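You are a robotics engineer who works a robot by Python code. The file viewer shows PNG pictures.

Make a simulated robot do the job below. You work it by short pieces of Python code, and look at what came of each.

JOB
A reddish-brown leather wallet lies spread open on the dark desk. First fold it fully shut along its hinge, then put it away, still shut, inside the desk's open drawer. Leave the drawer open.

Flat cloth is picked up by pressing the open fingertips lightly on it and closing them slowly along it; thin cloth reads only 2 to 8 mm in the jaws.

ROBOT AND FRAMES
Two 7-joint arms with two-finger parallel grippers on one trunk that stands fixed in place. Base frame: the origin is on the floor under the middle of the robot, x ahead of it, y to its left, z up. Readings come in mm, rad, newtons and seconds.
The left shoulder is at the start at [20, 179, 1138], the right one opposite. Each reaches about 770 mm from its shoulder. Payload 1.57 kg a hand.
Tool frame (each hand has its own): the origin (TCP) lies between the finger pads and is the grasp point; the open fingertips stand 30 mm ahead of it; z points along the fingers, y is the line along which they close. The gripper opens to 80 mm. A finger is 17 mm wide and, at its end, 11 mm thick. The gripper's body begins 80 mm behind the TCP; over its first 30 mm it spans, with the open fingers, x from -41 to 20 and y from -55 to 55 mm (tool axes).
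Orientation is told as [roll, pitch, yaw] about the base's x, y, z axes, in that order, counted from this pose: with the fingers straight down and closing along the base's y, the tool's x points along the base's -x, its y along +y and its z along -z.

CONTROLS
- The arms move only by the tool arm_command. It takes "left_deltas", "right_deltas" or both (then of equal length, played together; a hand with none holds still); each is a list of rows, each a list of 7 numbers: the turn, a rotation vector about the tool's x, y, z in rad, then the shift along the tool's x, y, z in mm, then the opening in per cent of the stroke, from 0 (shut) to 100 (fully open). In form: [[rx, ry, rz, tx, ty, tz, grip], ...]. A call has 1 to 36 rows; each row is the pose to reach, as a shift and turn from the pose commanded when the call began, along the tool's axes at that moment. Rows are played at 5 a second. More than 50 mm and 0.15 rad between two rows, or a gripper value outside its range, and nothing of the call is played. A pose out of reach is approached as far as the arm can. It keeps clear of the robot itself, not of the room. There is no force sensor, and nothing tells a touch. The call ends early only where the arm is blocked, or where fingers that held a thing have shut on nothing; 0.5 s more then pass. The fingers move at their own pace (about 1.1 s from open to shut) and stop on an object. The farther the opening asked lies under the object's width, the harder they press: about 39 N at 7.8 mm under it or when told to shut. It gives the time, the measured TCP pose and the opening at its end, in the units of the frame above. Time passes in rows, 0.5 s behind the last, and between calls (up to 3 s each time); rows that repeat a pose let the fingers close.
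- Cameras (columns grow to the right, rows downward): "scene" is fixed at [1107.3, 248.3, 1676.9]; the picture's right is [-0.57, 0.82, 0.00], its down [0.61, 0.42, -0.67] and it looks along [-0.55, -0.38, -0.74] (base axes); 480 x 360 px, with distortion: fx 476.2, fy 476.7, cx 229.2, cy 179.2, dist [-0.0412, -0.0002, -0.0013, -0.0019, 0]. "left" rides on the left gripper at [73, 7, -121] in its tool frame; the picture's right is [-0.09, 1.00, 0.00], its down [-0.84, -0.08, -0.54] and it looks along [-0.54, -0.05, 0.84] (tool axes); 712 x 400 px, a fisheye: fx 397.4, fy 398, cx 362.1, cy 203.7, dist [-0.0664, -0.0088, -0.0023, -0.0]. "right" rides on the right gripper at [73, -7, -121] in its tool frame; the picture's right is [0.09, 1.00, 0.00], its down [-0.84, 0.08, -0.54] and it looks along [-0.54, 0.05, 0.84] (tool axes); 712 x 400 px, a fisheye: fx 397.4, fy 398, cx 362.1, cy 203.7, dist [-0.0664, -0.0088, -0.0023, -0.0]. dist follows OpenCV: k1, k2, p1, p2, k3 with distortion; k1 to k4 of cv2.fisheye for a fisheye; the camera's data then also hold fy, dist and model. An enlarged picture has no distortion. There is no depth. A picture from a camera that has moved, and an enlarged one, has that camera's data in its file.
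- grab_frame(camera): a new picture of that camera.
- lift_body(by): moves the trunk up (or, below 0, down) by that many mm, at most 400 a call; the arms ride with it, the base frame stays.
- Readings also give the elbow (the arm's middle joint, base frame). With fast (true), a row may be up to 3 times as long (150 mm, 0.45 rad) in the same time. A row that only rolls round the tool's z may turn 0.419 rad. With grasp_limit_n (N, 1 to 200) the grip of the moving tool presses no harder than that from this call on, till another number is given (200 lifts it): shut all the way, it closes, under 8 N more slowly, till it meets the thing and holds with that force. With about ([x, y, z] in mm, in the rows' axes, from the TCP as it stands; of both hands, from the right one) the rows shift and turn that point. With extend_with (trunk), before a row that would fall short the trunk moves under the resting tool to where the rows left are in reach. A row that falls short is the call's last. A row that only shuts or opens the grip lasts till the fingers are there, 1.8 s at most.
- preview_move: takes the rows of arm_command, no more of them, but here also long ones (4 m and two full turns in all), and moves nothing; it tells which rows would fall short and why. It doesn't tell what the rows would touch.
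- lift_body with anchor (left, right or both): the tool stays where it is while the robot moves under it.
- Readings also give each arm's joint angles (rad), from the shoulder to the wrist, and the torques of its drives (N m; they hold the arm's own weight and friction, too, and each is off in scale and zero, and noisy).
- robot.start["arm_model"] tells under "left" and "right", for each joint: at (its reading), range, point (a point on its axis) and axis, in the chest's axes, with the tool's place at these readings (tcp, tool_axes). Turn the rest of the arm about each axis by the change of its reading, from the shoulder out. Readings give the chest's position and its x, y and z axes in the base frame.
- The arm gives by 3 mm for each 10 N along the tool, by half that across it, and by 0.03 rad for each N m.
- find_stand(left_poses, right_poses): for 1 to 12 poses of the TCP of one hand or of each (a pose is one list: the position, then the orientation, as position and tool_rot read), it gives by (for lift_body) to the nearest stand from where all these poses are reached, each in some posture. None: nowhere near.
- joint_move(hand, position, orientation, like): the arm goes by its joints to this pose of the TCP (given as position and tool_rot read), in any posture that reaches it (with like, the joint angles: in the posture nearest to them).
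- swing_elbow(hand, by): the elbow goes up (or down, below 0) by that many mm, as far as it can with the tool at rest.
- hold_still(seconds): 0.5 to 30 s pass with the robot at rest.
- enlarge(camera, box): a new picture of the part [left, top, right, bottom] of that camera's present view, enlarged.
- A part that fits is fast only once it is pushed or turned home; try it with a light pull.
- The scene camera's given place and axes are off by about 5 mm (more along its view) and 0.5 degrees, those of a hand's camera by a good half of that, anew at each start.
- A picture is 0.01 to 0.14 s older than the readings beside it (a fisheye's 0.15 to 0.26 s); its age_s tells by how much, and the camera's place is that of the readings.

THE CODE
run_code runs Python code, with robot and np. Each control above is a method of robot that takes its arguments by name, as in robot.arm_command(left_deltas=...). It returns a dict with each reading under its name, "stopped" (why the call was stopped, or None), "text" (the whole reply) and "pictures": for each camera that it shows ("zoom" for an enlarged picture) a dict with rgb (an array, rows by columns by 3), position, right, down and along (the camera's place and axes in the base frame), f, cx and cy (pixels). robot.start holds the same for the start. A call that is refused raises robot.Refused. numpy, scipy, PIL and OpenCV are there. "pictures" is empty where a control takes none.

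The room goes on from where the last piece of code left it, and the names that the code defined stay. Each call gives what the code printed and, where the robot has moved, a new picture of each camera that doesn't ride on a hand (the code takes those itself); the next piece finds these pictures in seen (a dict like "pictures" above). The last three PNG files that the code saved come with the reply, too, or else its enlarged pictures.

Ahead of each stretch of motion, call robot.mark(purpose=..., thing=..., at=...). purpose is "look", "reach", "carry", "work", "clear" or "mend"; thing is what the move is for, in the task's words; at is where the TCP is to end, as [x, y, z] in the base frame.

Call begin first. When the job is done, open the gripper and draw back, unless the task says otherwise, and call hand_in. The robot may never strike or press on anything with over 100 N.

Request:
begin()

```text
The code runs in /workdir/runs/start0.
clock: 0.0
left_position: [336.6, -43.9, 987.3]
left_tool_rot: [0.0, 0.0, -0.001]
left_finger_gap: 80.0
left_joint angles: [1.351, 0.164, -1.129, 1.808, 1.44, -2.011, 1.566]
left_joint torques: [11.23, 0.14, 5.68, 1.28, 0.1, 0.0, -0.04]
left_elbow: [305.4, 201.5, 1089.3]
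right_position: [290.3, -360.4, 1028.3]
right_tool_rot: [0.0, 0.0, 0.001]
right_finger_gap: 80.0
right_joint angles: [0.74, 1.436, -0.302, 2.047, 1.689, -2.011, 0.569]
right_joint torques: [6.42, 7.25, 4.91, -0.49, 0.07, -0.06, 0.04]
right_elbow: [71.5, -468.9, 1118.6]
trunk travel left (down, up): [-191.0, 379.0]
chest position: [-0.8, 1.3, 1137.3]
chest axes: [[1.0, 0.0002, 0.0], [-0.0002, 1.0, 0.0], [0.0, 0.0, 1.0]]
at 0 s; pictures: scene
```

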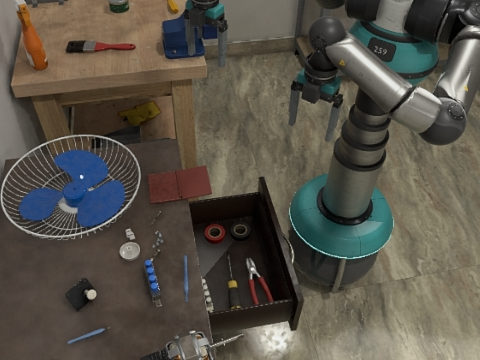

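```python
from PIL import Image
import cv2, json
print(robot.start.keys())
for k,v in robot.start.items():
    if k not in('pictures',): print(k, v)
z=robot.enlarge(camera="scene", box=[130,140,230,215])
p=z['pictures']['zoom']
print({k:(v if k!='rgb' else v.shape) for k,v in p.items()})
Image.fromarray(p['rgb']).save('z1.png')
l=robot.grab_frame(camera='left'); r=robot.grab_frame(camera='right')
Image.fromarray(l['pictures']['left']['rgb']).save('l.png')
Image.fromarray(r['pictures']['right']['rgb']).save('r.png')
print({k:(v if k!='rgb' else v.shape) for k,v in l['pictures']['left'].items()})
print({k:(v if k!='rgb' else v.shape) for k,v in r['pictures']['right'].items()})
```

```text
dict_keys(['stopped', 'text', 'clock', 'left_position', 'left_tool_rot', 'left_finger_gap', 'left_joint angles', 'left_joint torques', 'left_elbow', 'right_position', 'right_tool_rot', 'right_finger_gap', 'right_joint angles', 'right_joint torques', 'right_elbow', 'trunk travel left (down, up)', 'chest position', 'chest axes', 'pictures', 'arm_model'])
stopped None
text clock: 0.0
left_position: [336.6, -43.9, 987.3]
left_tool_rot: [0.0, 0.0, -0.001]
left_finger_gap: 80.0
left_joint angles: [1.351, 0.164, -1.129, 1.808, 1.44, -2.011, 1.566]
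left_joint torques: [11.23, 0.14, 5.68, 1.28, 0.1, 0.0, -0.04]
left_elbow: [305.4, 201.5, 1089.3]
right_position: [290.3, -360.4, 1028.3]
right_tool_rot: [0.0, 0.0, 0.001]
right_finger_gap: 80.0
right_joint angles: [0.74, 1.436, -0.302, 2.047, 1.689, -2.011, 0.569]
right_joint torques: [6.42, 7.25, 4.91, -0.49, 0.07, -0.06, 0.04]
right_elbow: [71.5, -468.9, 1118.6]
trunk travel left (down, up): [-191.0, 379.0]
chest position: [-0.8, 1.3, 1137.3]
chest axes: [[1.0, 0.0002, 0.0], [-0.0002, 1.0, 0.0], [0.0, 0.0, 1.0]]
clock 0.0
left_position [336.6, -43.9, 987.3]
left_tool_rot [0.0, 0.0, -0.001]
left_finger_gap 80.0
left_joint angles [1.351, 0.164, -1.129, 1.808, 1.44, -2.011, 1.566]
left_joint torques [11.23, 0.14, 5.68, 1.28, 0.1, 0.0, -0.04]
left_elbow [305.4, 201.5, 1089.3]
right_position [290.3, -360.4, 1028.3]
right_tool_rot [0.0, 0.0, 0.001]
right_finger_gap 80.0
right_joint angles [0.74, 1.436, -0.302, 2.047, 1.689, -2.011, 0.569]
right_joint torques [6.42, 7.25, 4.91, -0.49, 0.07, -0.06, 0.04]
right_elbow [71.5, -468.9, 1118.6]
trunk travel left (down, up) [-191.0, 379.0]
chest position [-0.8, 1.3, 1137.3]
chest axes [[1.0, 0.0002, 0.0], [-0.0002, 1.0, 0.0], [0.0, 0.0, 1.0]]
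arm_model {'left': {'at': [1.35123, 0.16406, -1.12853, 1.80746, 1.43955, -2.0101, 1.56556], 'range': [[-1.15192, 2.96706], [-0.40143, 2.56563], [-2.56563, 2.56563], [0.03491, 2.51327], [-2.86234, 2.86234], [-2.00713, 2.00713], [-3.00197, 3.00197]], 'point': [[20.0, 113.2, 0.0], [20.0, 179.2, 0.0], [104.1, 193.5, -18.8], [307.1, 201.5, -51.7], [335.6, 122.3, -18.4], [336.5, -43.2, 59.3], [336.5, -43.2, 4.3]], 'axis': [[0.0, -1.0, 0.0], [0.2178, 0.0, 0.976], [-0.9629, -0.1633, 0.2149], [-0.1286, -0.4223, -0.8973], [-0.0049, 0.9051, -0.4252], [-1.0, -0.0053, 0.0], [0.0, 0.0, 1.0]], 'slides': [False, False, False, False, False, False, False], 'tcp': [336.5, -43.2, -150.7], 'tool_axes': [[-1.0, -0.0002, 0.0], [-0.0002, 1.0, 0.0], [0.0, 0.0, -1.0]]}, 'right': {'at': [0.74019, 1.4371, -0.30124, 2.04745, 1.69018, -2.0101, 0.56968], 'range': [[-1.15192, 2.96706], [-0.40143, 2.56563], [-2.56563, 2.56563], [0.03491, 2.51327], [-2.86234, 2.86234], [-2.00713, 2.00713], [-3.00197, 3.00197]], 'point': [[20.0, -113.2, 0.0], [20.0, -179.2, 0.0], [27.9, -265.8, -8.6], [71.8, -466.7, -16.6], [151.3, -449.0, 23.0], [290.4, -359.4, 100.6], [290.4, -359.5, 45.6]], 'axis': [[0.0, -1.0, 0.0], [-0.7383, 0.0, -0.6744], [0.0899, -0.9911, -0.0984], [-0.4193, -0.1273, 0.8989], [0.7614, 0.4899, 0.4246], [0.5408, -0.8411, 0.0006], [-0.0003, -0.0009, -1.0]], 'slides': [False, False, False, False, False, False, False], 'tcp': [290.4, -359.6, -109.4], 'tool_axes': [[-1.0, -0.0017, 0.0003], [-0.0017, 1.0, -0.0009], [-0.0003, -0.0009, -1.0]]}}
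{'position': array([1107.3,  248.3, 1676.9]), 'right': array([-0.5653,  0.8249,  0.    ]), 'down': array([ 0.6141,  0.4209, -0.6676]), 'along': array([-0.5507, -0.3774, -0.7445]), 'f': 2276.2, 'cx': 475.3, 'cy': 187.1, 'age_s': 0.041, 'rgb': (358, 480, 3)}
{'position': array([ 261.5,  -35.2, 1107.8]), 'right': array([ 0.0921,  0.9958, -0.0021]), 'down': array([ 0.837 , -0.0763,  0.542 ]), 'along': array([ 0.5395, -0.0517, -0.8404]), 'f': 397.4, 'cx': 362.1, 'cy': 203.7, 'fy': 398.0, 'dist': array([-0.0664, -0.0088, -0.0023, -0.    ]), 'model': 'fisheye', 'age_s': 0.21, 'rgb': (400, 712, 3)}
{'position': array([ 215.8, -365.7, 1149.8]), 'right': array([-0.0932,  0.9957, -0.0022]), 'down': array([0.837 , 0.0796, 0.5414]), 'along': array([ 0.5391,  0.0486, -0.8408]), 'f': 397.4, 'cx': 362.1, 'cy': 203.7, 'fy': 398.0, 'dist': array([-0.0664, -0.0088, -0.0023, -0.    ]), 'model': 'fisheye', 'age_s': 0.172, 'rgb': (400, 712, 3)}
at 0 s; pictures: z1.png, l.png, r.png
```

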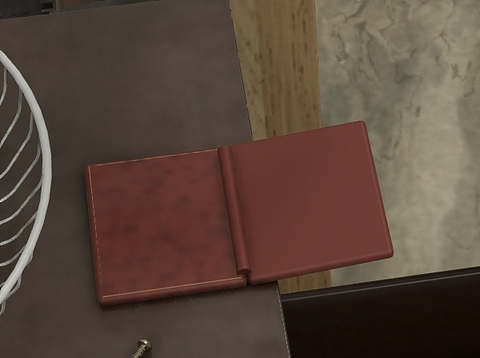

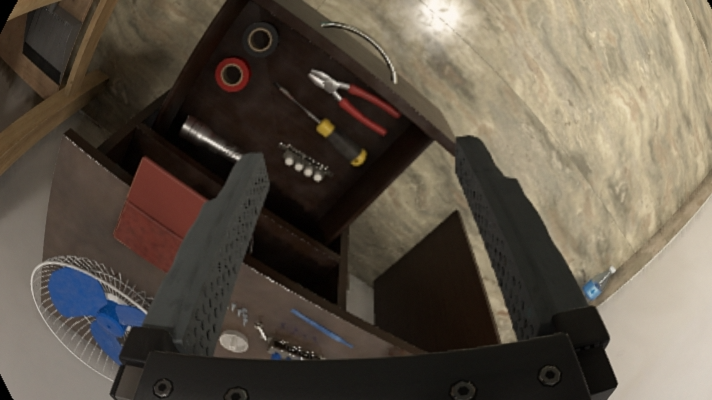

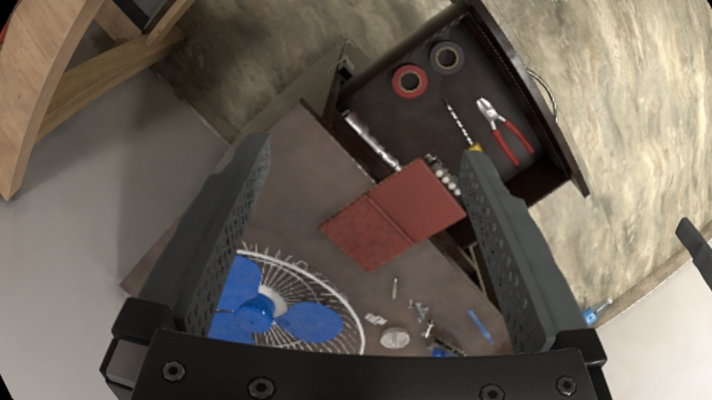

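```python
def cam(p): return {k:v for k,v in p.items()}
S0=cam(robot.start['pictures']['scene']); L0=cam(l['pictures']['left']); R0=cam(r['pictures']['right'])
print({k:(v if k!='rgb' else v.shape) for k,v in S0.items()})
def zoom(camera,box,name=None,scale=1):
    z=robot.enlarge(camera=camera,box=box)['pictures']['zoom']
    if name:
        im=Image.fromarray(z['rgb'])
        if scale!=1: im=im.resize((im.width*scale,im.height*scale),Image.LANCZOS)
        im.save(name)
    return dict(z)
Zs=zoom('scene',[140,154,220,214],'zs.png',2)
Zr=zoom('right',[300,145,490,285],'zr.png',2)
Zl=zoom('left',[90,140,270,290],'zl.png',2)
for Z in (Zs,Zr,Zl): print({k:(v if k!='rgb' else v.shape) for k,v in Z.items()})
```

```text
{'position': array([1107.3,  248.3, 1676.9]), 'right': array([-0.5653,  0.8249,  0.    ]), 'down': array([ 0.6141,  0.4209, -0.6676]), 'along': array([-0.5507, -0.3774, -0.7445]), 'f': 476.2, 'cx': 229.2, 'cy': 179.2, 'fy': 476.7, 'dist': array([-0.0412, -0.0002, -0.0013, -0.0019,  0.    ]), 'model': 'radial', 'age_s': 0.041, 'rgb': (360, 480, 3)}
{'position': array([1107.3,  248.3, 1676.9]), 'right': array([-0.5653,  0.8249,  0.    ]), 'down': array([ 0.6141,  0.4209, -0.6676]), 'along': array([-0.5507, -0.3774, -0.7445]), 'f': 2846.9, 'cx': 534.1, 'cy': 150.4, 'age_s': 0.041, 'rgb': (358, 480, 3)}
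{'position': array([ 215.8, -365.7, 1149.8]), 'right': array([-0.0932,  0.9957, -0.0022]), 'down': array([0.837 , 0.0796, 0.5414]), 'along': array([ 0.5391,  0.0486, -0.8408]), 'f': 1416.6, 'cx': 227.0, 'cy': 312.2, 'age_s': 0.172, 'rgb': (712, 712, 3)}
{'position': array([ 261.5,  -35.2, 1107.8]), 'right': array([ 0.0921,  0.9958, -0.0021]), 'down': array([ 0.837 , -0.0763,  0.542 ]), 'along': array([ 0.5395, -0.0517, -0.8404]), 'f': 1098.3, 'cx': 972.0, 'cy': 314.2, 'age_s': 0.21, 'rgb': (712, 712, 3)}
at 0 s; pictures: zs.png, zr.png, zl.png
```

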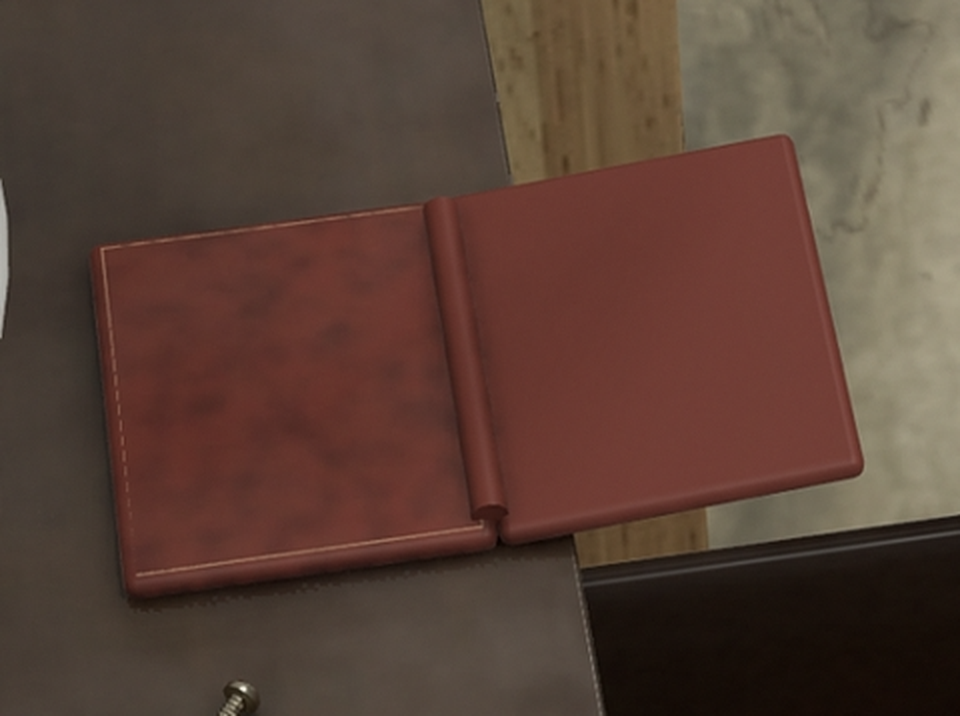

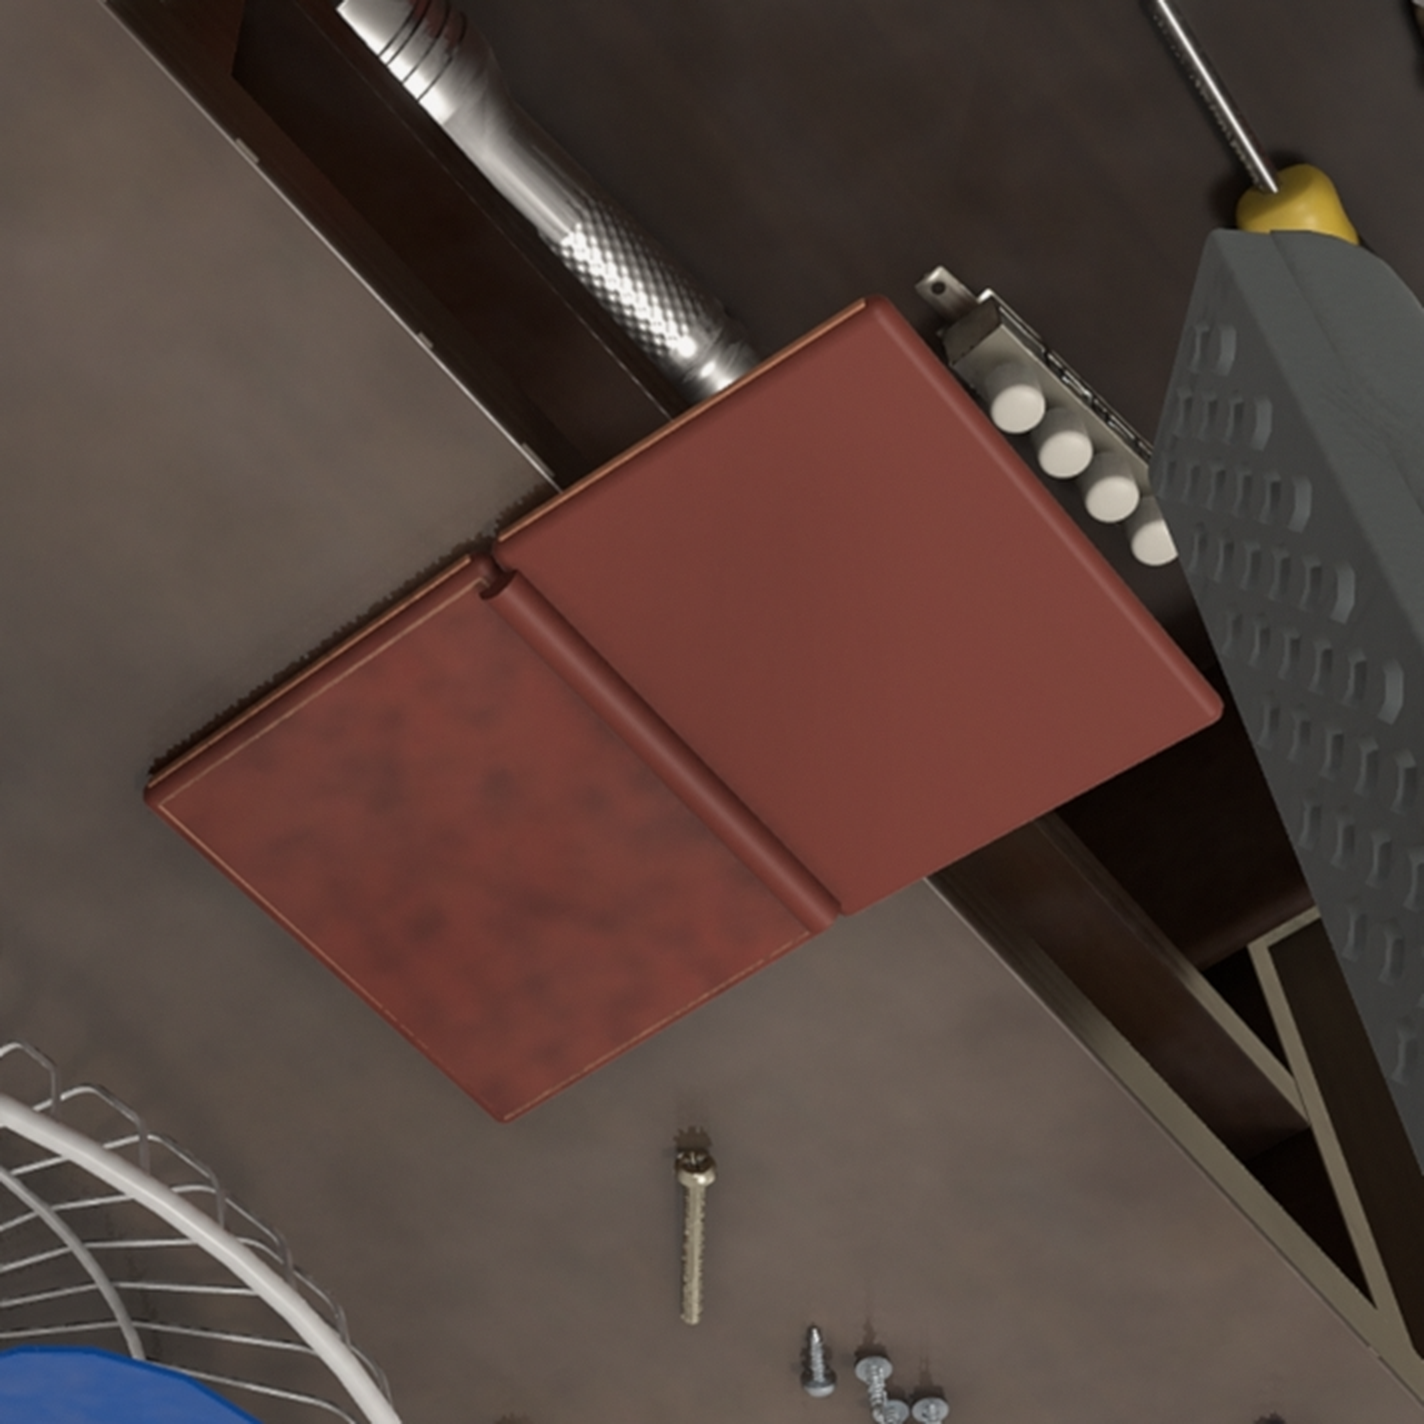

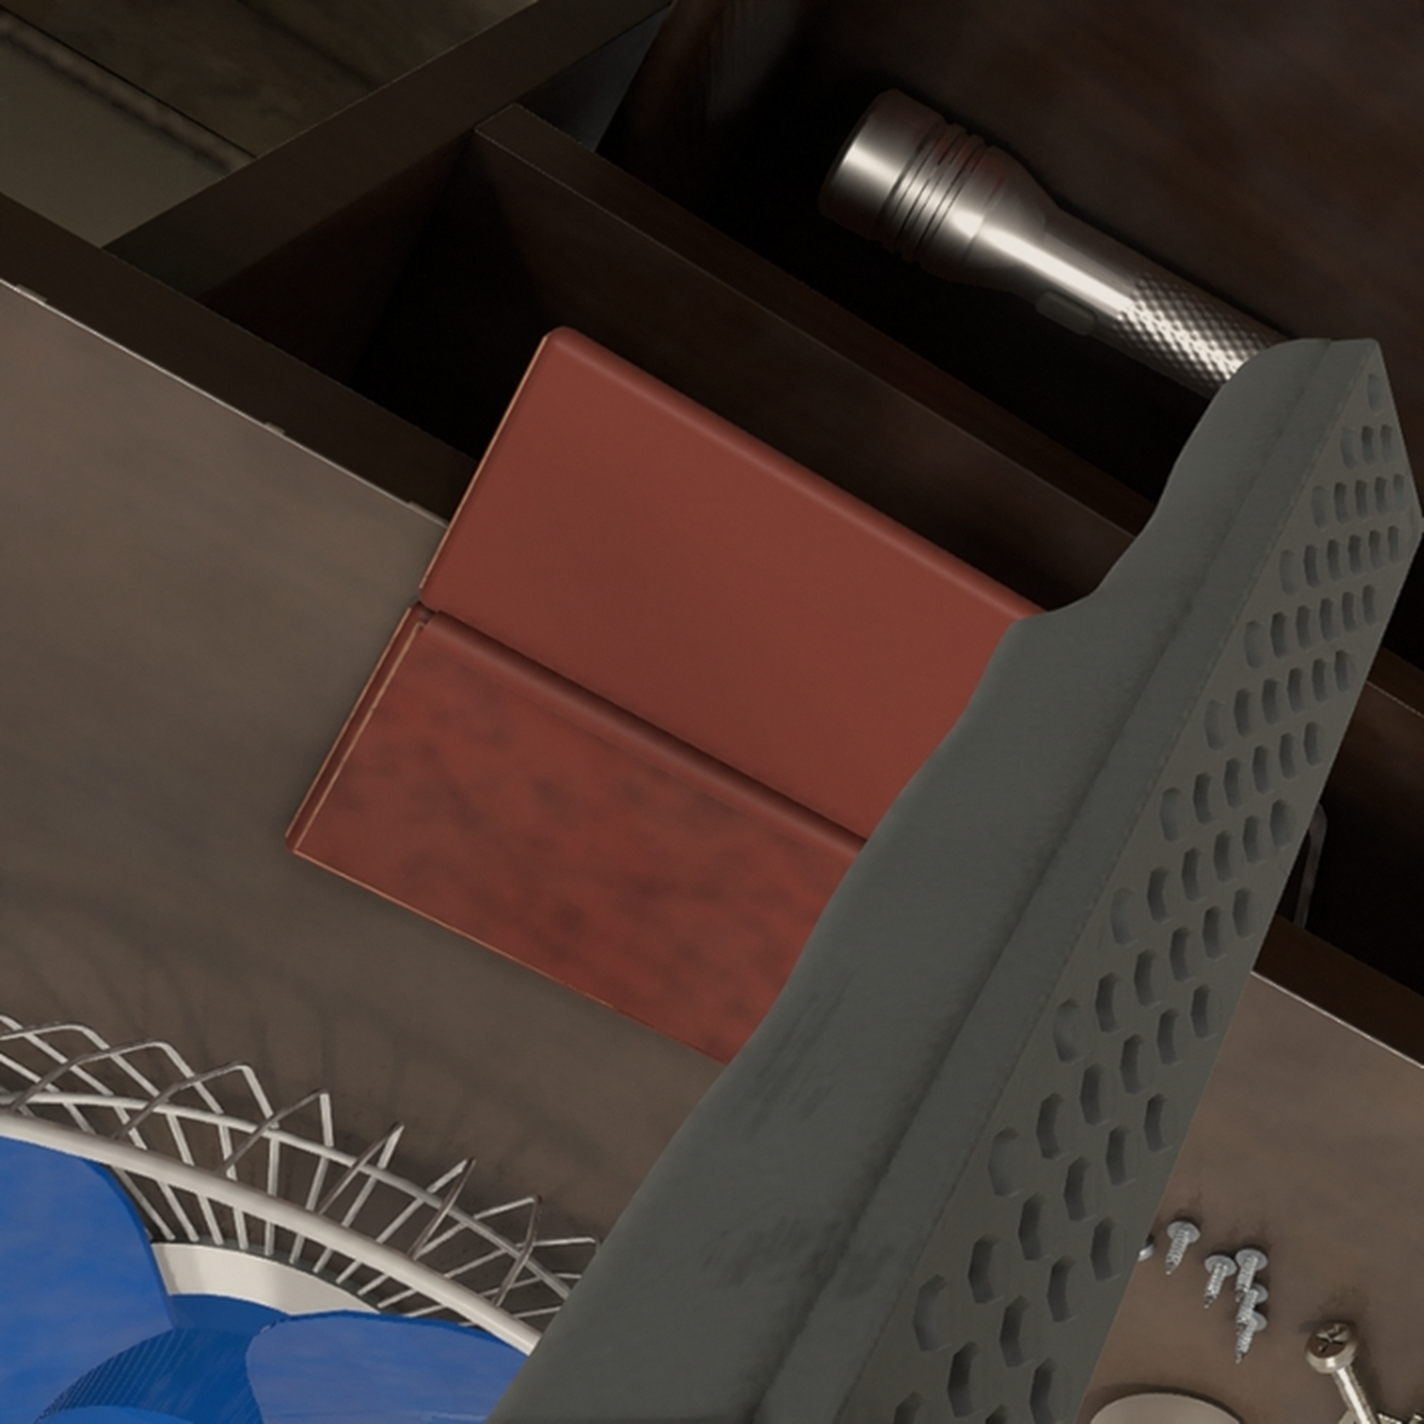

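```python
def ray(P,u,v,s=1):
    u=(u+0.5)/s-0.5; v=(v+0.5)/s-0.5
    fx=P['f']; fy=P.get('fy',fx)
    K=np.array([[fx,0,P['cx']],[0,fy,P['cy']],[0,0,1.]])
    if P.get('model')=='fisheye':
        x,y=cv2.fisheye.undistortPoints(np.array([[[u,v]]],float),K,np.array(P['dist'],float))[0,0]
    elif P.get('model')=='radial':
        x,y=cv2.undistortPoints(np.array([[[u,v]]],float),K,np.array(P['dist'],float))[0,0]
    else:
        x,y=(u-P['cx'])/fx,(v-P['cy'])/fy
    d=x*np.array(P['right'])+y*np.array(P['down'])+np.array(P['along'])
    return np.array(P['position'],float), d/np.linalg.norm(d)
def tri(*rays):
    A=np.zeros((3,3));b=np.zeros(3)
    for o,d in rays:
        M=np.eye(3)-np.outer(d,d);A+=M;b+=M@o
    x=np.linalg.solve(A,b)
    return x,[round(float(np.linalg.norm(np.cross(x-o,d))),1) for o,d in rays]
def onz(rr,z):
    o,d=rr; return o+d*(z-o[2])/d[2]
def proj(P,X,s=1):
    X=np.atleast_2d(np.array(X,float))-np.array(P['position'])
    c=np.stack([X@P['right'],X@P['down'],X@P['along']],1)
    fx=P['f']; fy=P.get('fy',fx)
    K=np.array([[fx,0,P['cx']],[0,fy,P['cy']],[0,0,1.]])
    if P.get('model')=='fisheye':
        uv=cv2.fisheye.projectPoints(c[:,None,:],np.zeros(3),np.zeros(3),K,np.array(P['dist'],float))[0][:,0]
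    elif P.get('model')=='radial':
        uv=cv2.projectPoints(c[:,None,:],np.zeros(3),np.zeros(3),K,np.array(P['dist'],float))[0][:,0]
    else:
        uv=np.stack([fx*c[:,0]/c[:,2]+P['cx'],fy*c[:,1]/c[:,2]+P['cy']],1)
    return (uv+0.5)*s-0.5
np.set_printoptions(precision=3,suppress=True,linewidth=150)
pts={
'A':[(Zs,103,249),(Zr,160,806),(Zl,296,851)],
'B':[(Zs,133,575),(Zr,505,1119)],
'C':[(Zs,787,140),(Zr,876,305),(Zl,558,333)],
'D':[(Zs,858,460),(Zr,1215,710)],
'Hf':[(Zs,438,202),(Zr,497,590),(Zl,432,622)],
'Hn':[(Zs,490,510),(Zr,828,920)],
'screw':[(Zs,241,692),(Zr,695,1165),(Zl,1331,1343)],
}
W={}
for k,v in pts.items():
    rs=[ray(P,u,w,2) for P,u,w in v]
    x,e=tri(*rs); W[k]=x; print(k,x,e, tri(*rs[1:]) if len(rs)==3 else '')
Zs2=zoom('scene',[170,165,320,345],'zs2.png',2)
Zr2=zoom('right',[290,0,600,260],'zr2.png',2)
Zl2=zoom('left',[130,0,480,290],'zl2.png',2)
```

```text
A [ 520.98  -401.677  746.049] [9.1, 11.3, 6.3] (array([ 505.093, -389.615,  763.177]), [0.3, 0.3])
B [ 591.807 -330.866  747.102] [10.3, 10.3] 
C [ 409.51  -293.627  751.032] [10.9, 11.4, 5.2] (array([ 399.182, -285.905,  766.345]), [0.3, 0.3])
D [ 481.23  -221.723  753.629] [11.0, 11.0] 
Hf [ 468.489 -347.066  748.129] [10.4, 11.3, 5.6] (array([ 455.738, -337.189,  763.595]), [0.3, 0.3])
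Hn [ 535.68  -278.62   749.992] [10.9, 10.9] 
screw [ 628.302 -260.041  762.572] [29.5, 42.9, 55.7] (array([ 705.994, -257.141,  682.376]), [39.5, 39.5])
at 0 s; pictures: zs2.png, zr2.png, zl2.png
```

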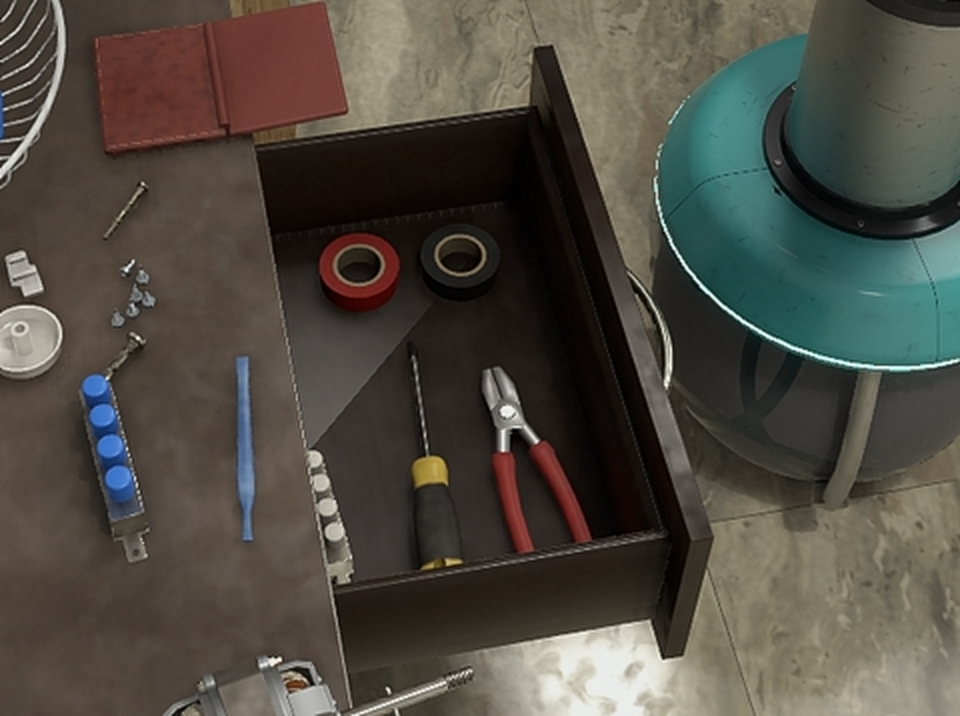

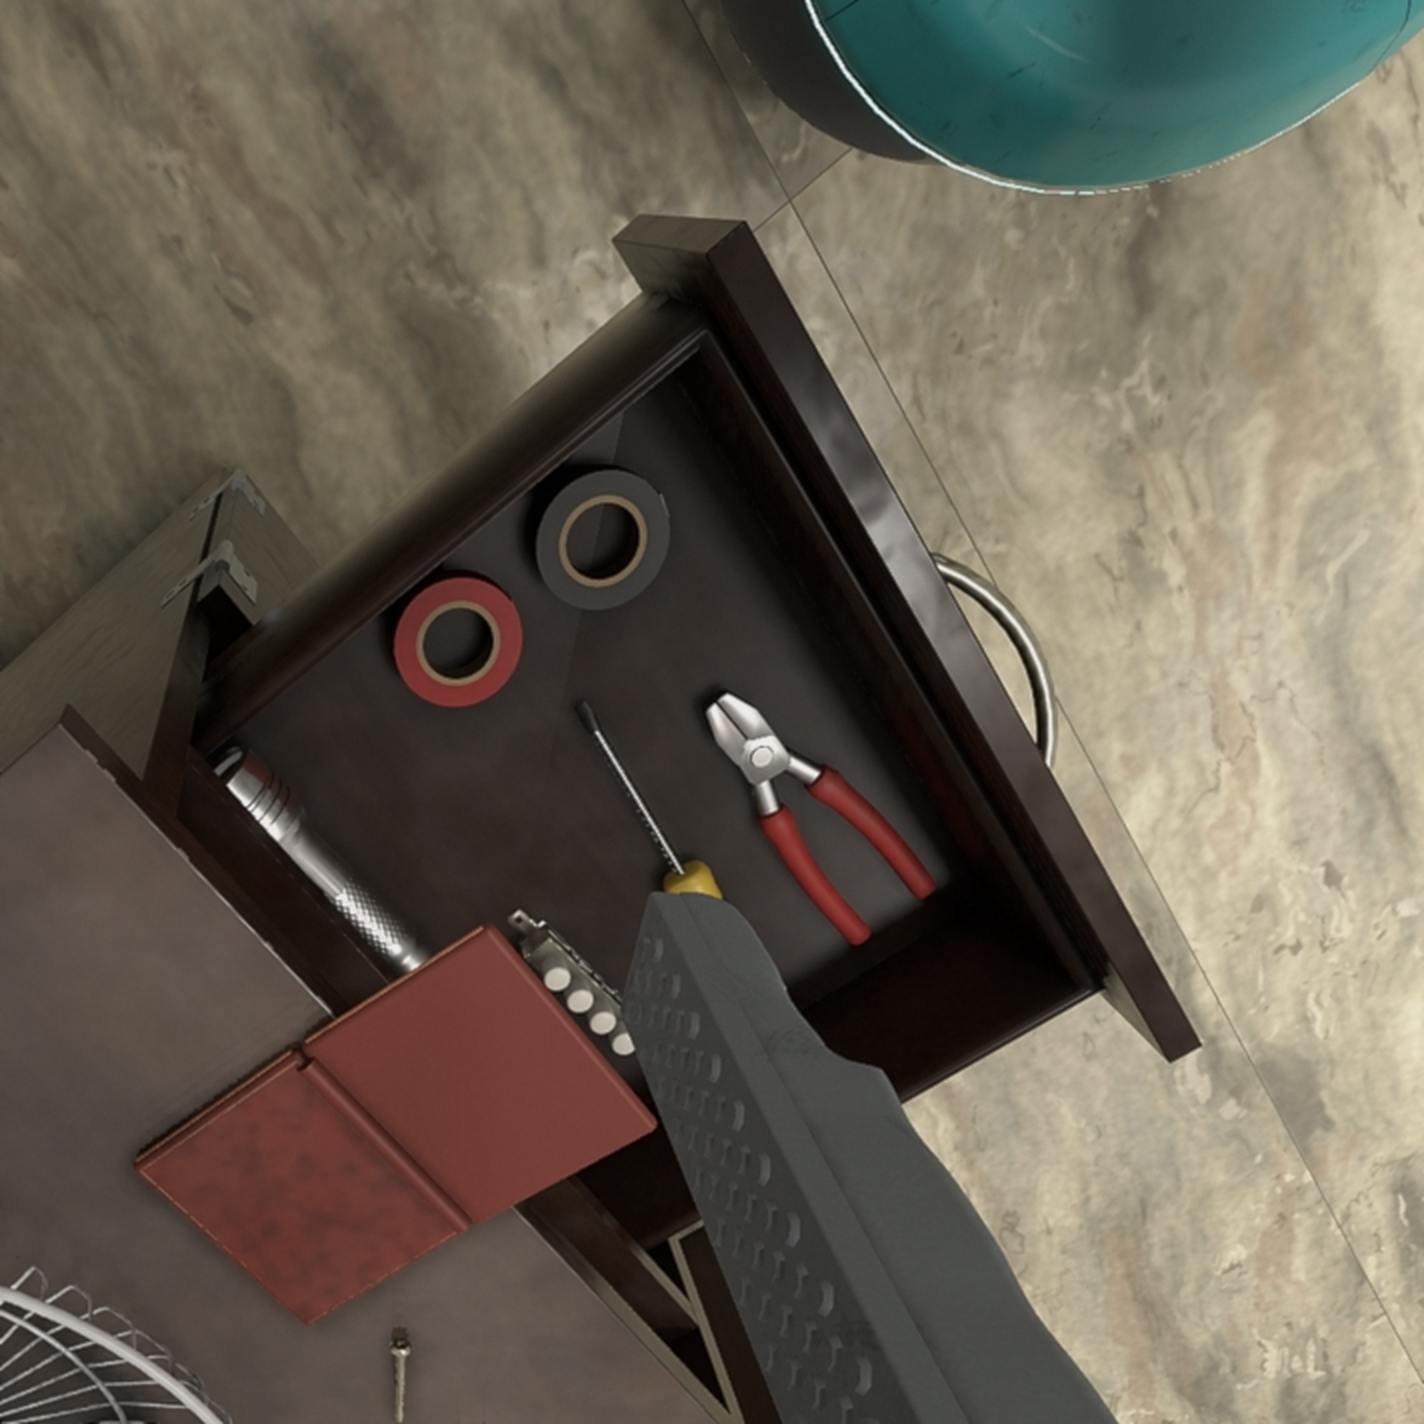

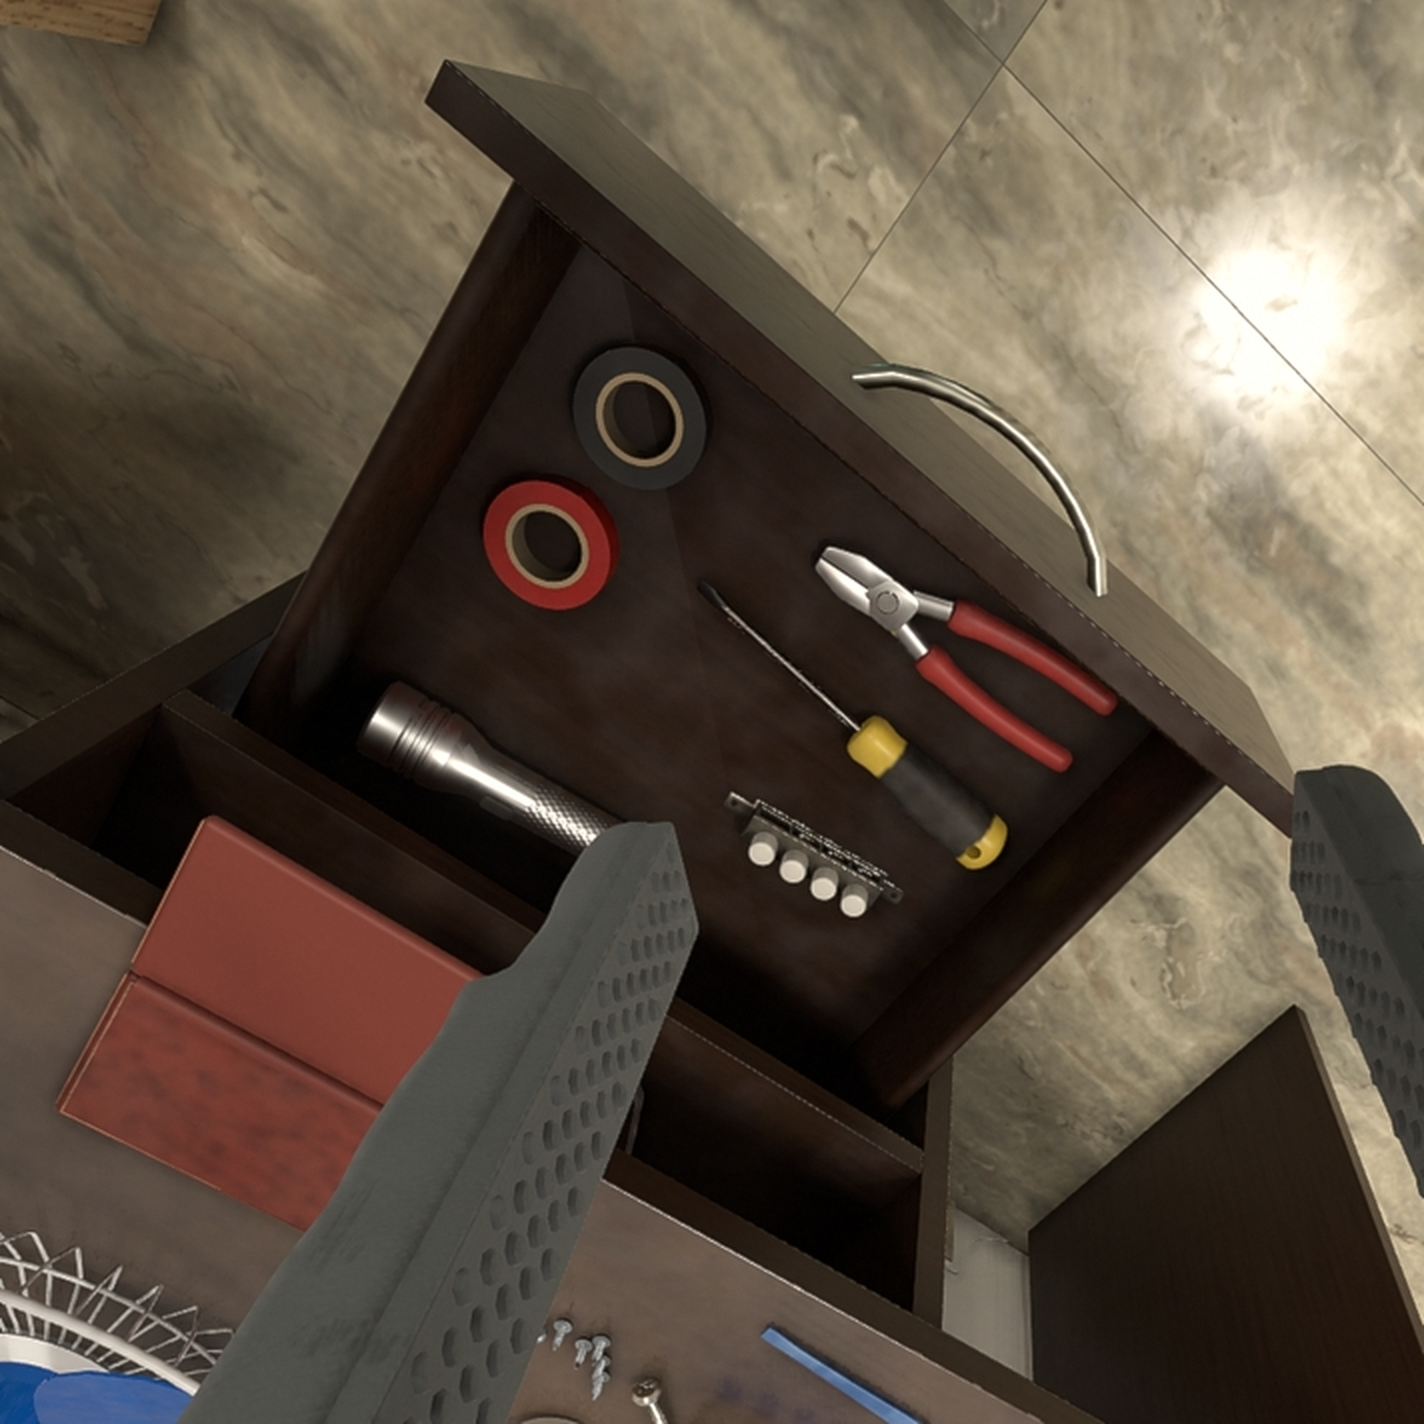

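```python
Zs3=zoom('scene',[270,80,360,148],'zs3.png',2)
Zs4=zoom('scene',[165,5,255,73],'zs4.png',2)
Zs5=zoom('scene',[0,110,230,300],'zs5.png',2)
```

```text
at 0 s; pictures: zs3.png, zs4.png, zs5.png
```

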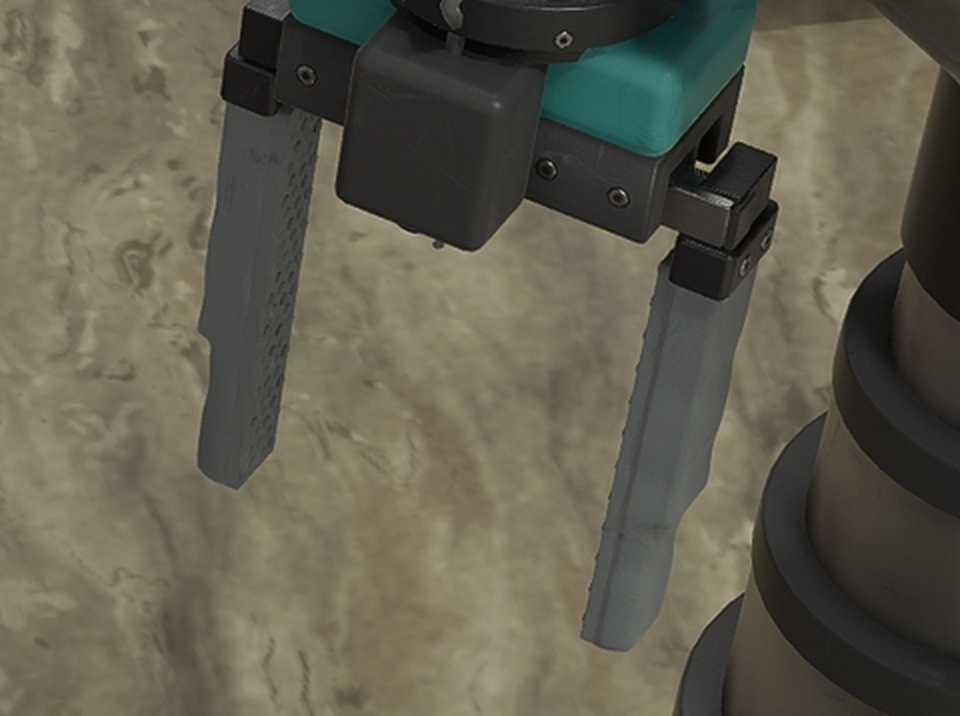

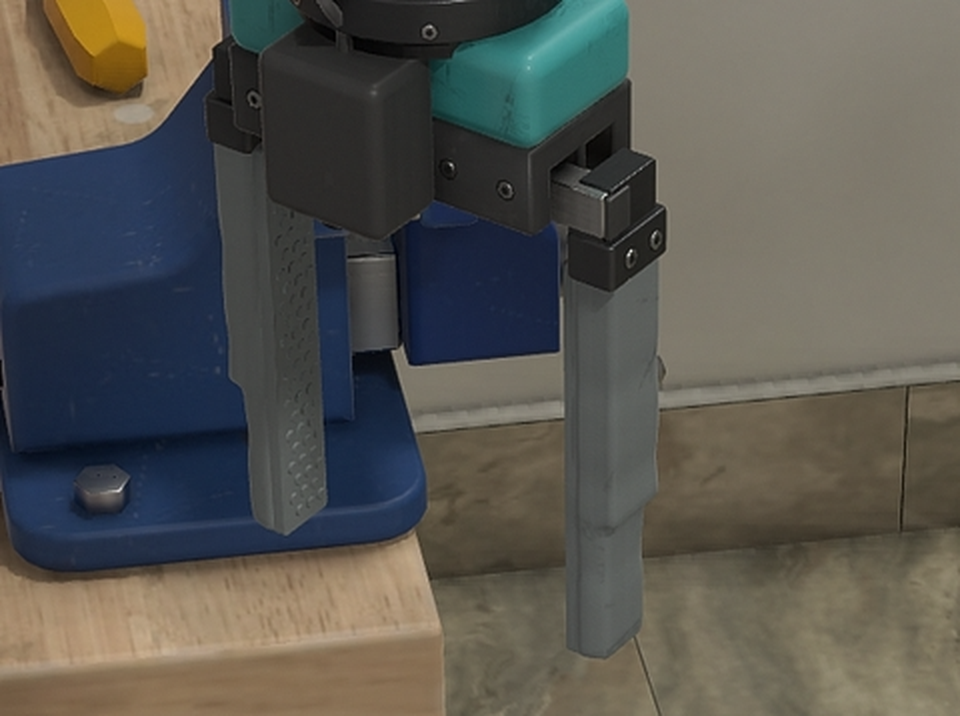

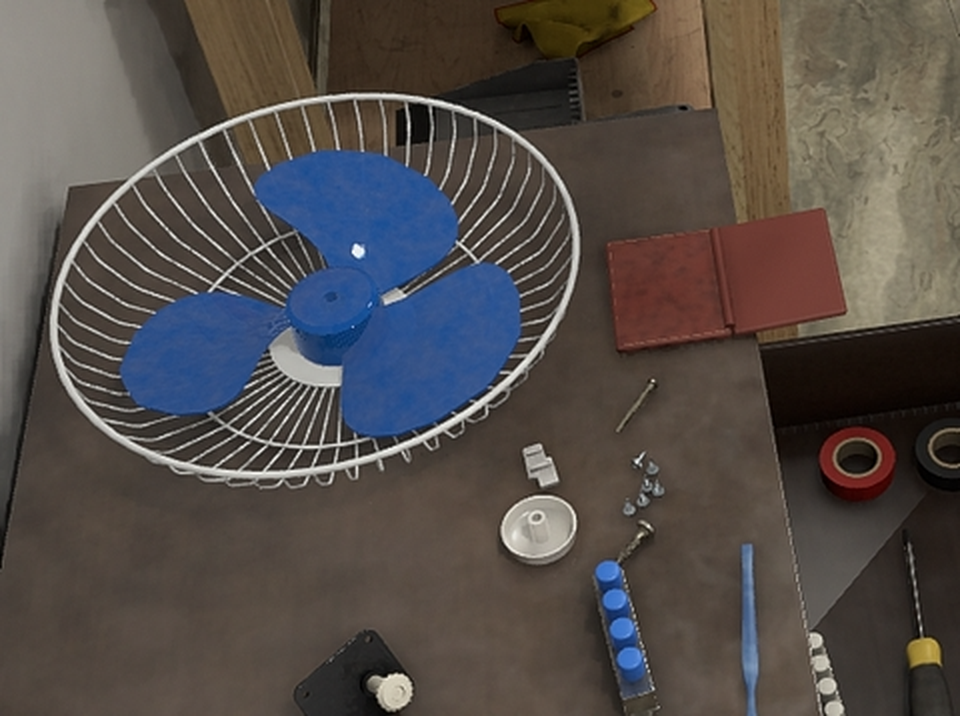

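```python
Zr3=zoom('right',[220,80,520,230],'zr3.png',2)
Zl3=zoom('left',[220,80,520,230],'zl3.png',2)
Zr4=zoom('right',[190,220,510,370],'zr4.png',2)
```

```text
at 0 s; pictures: zr3.png, zl3.png, zr4.png
```

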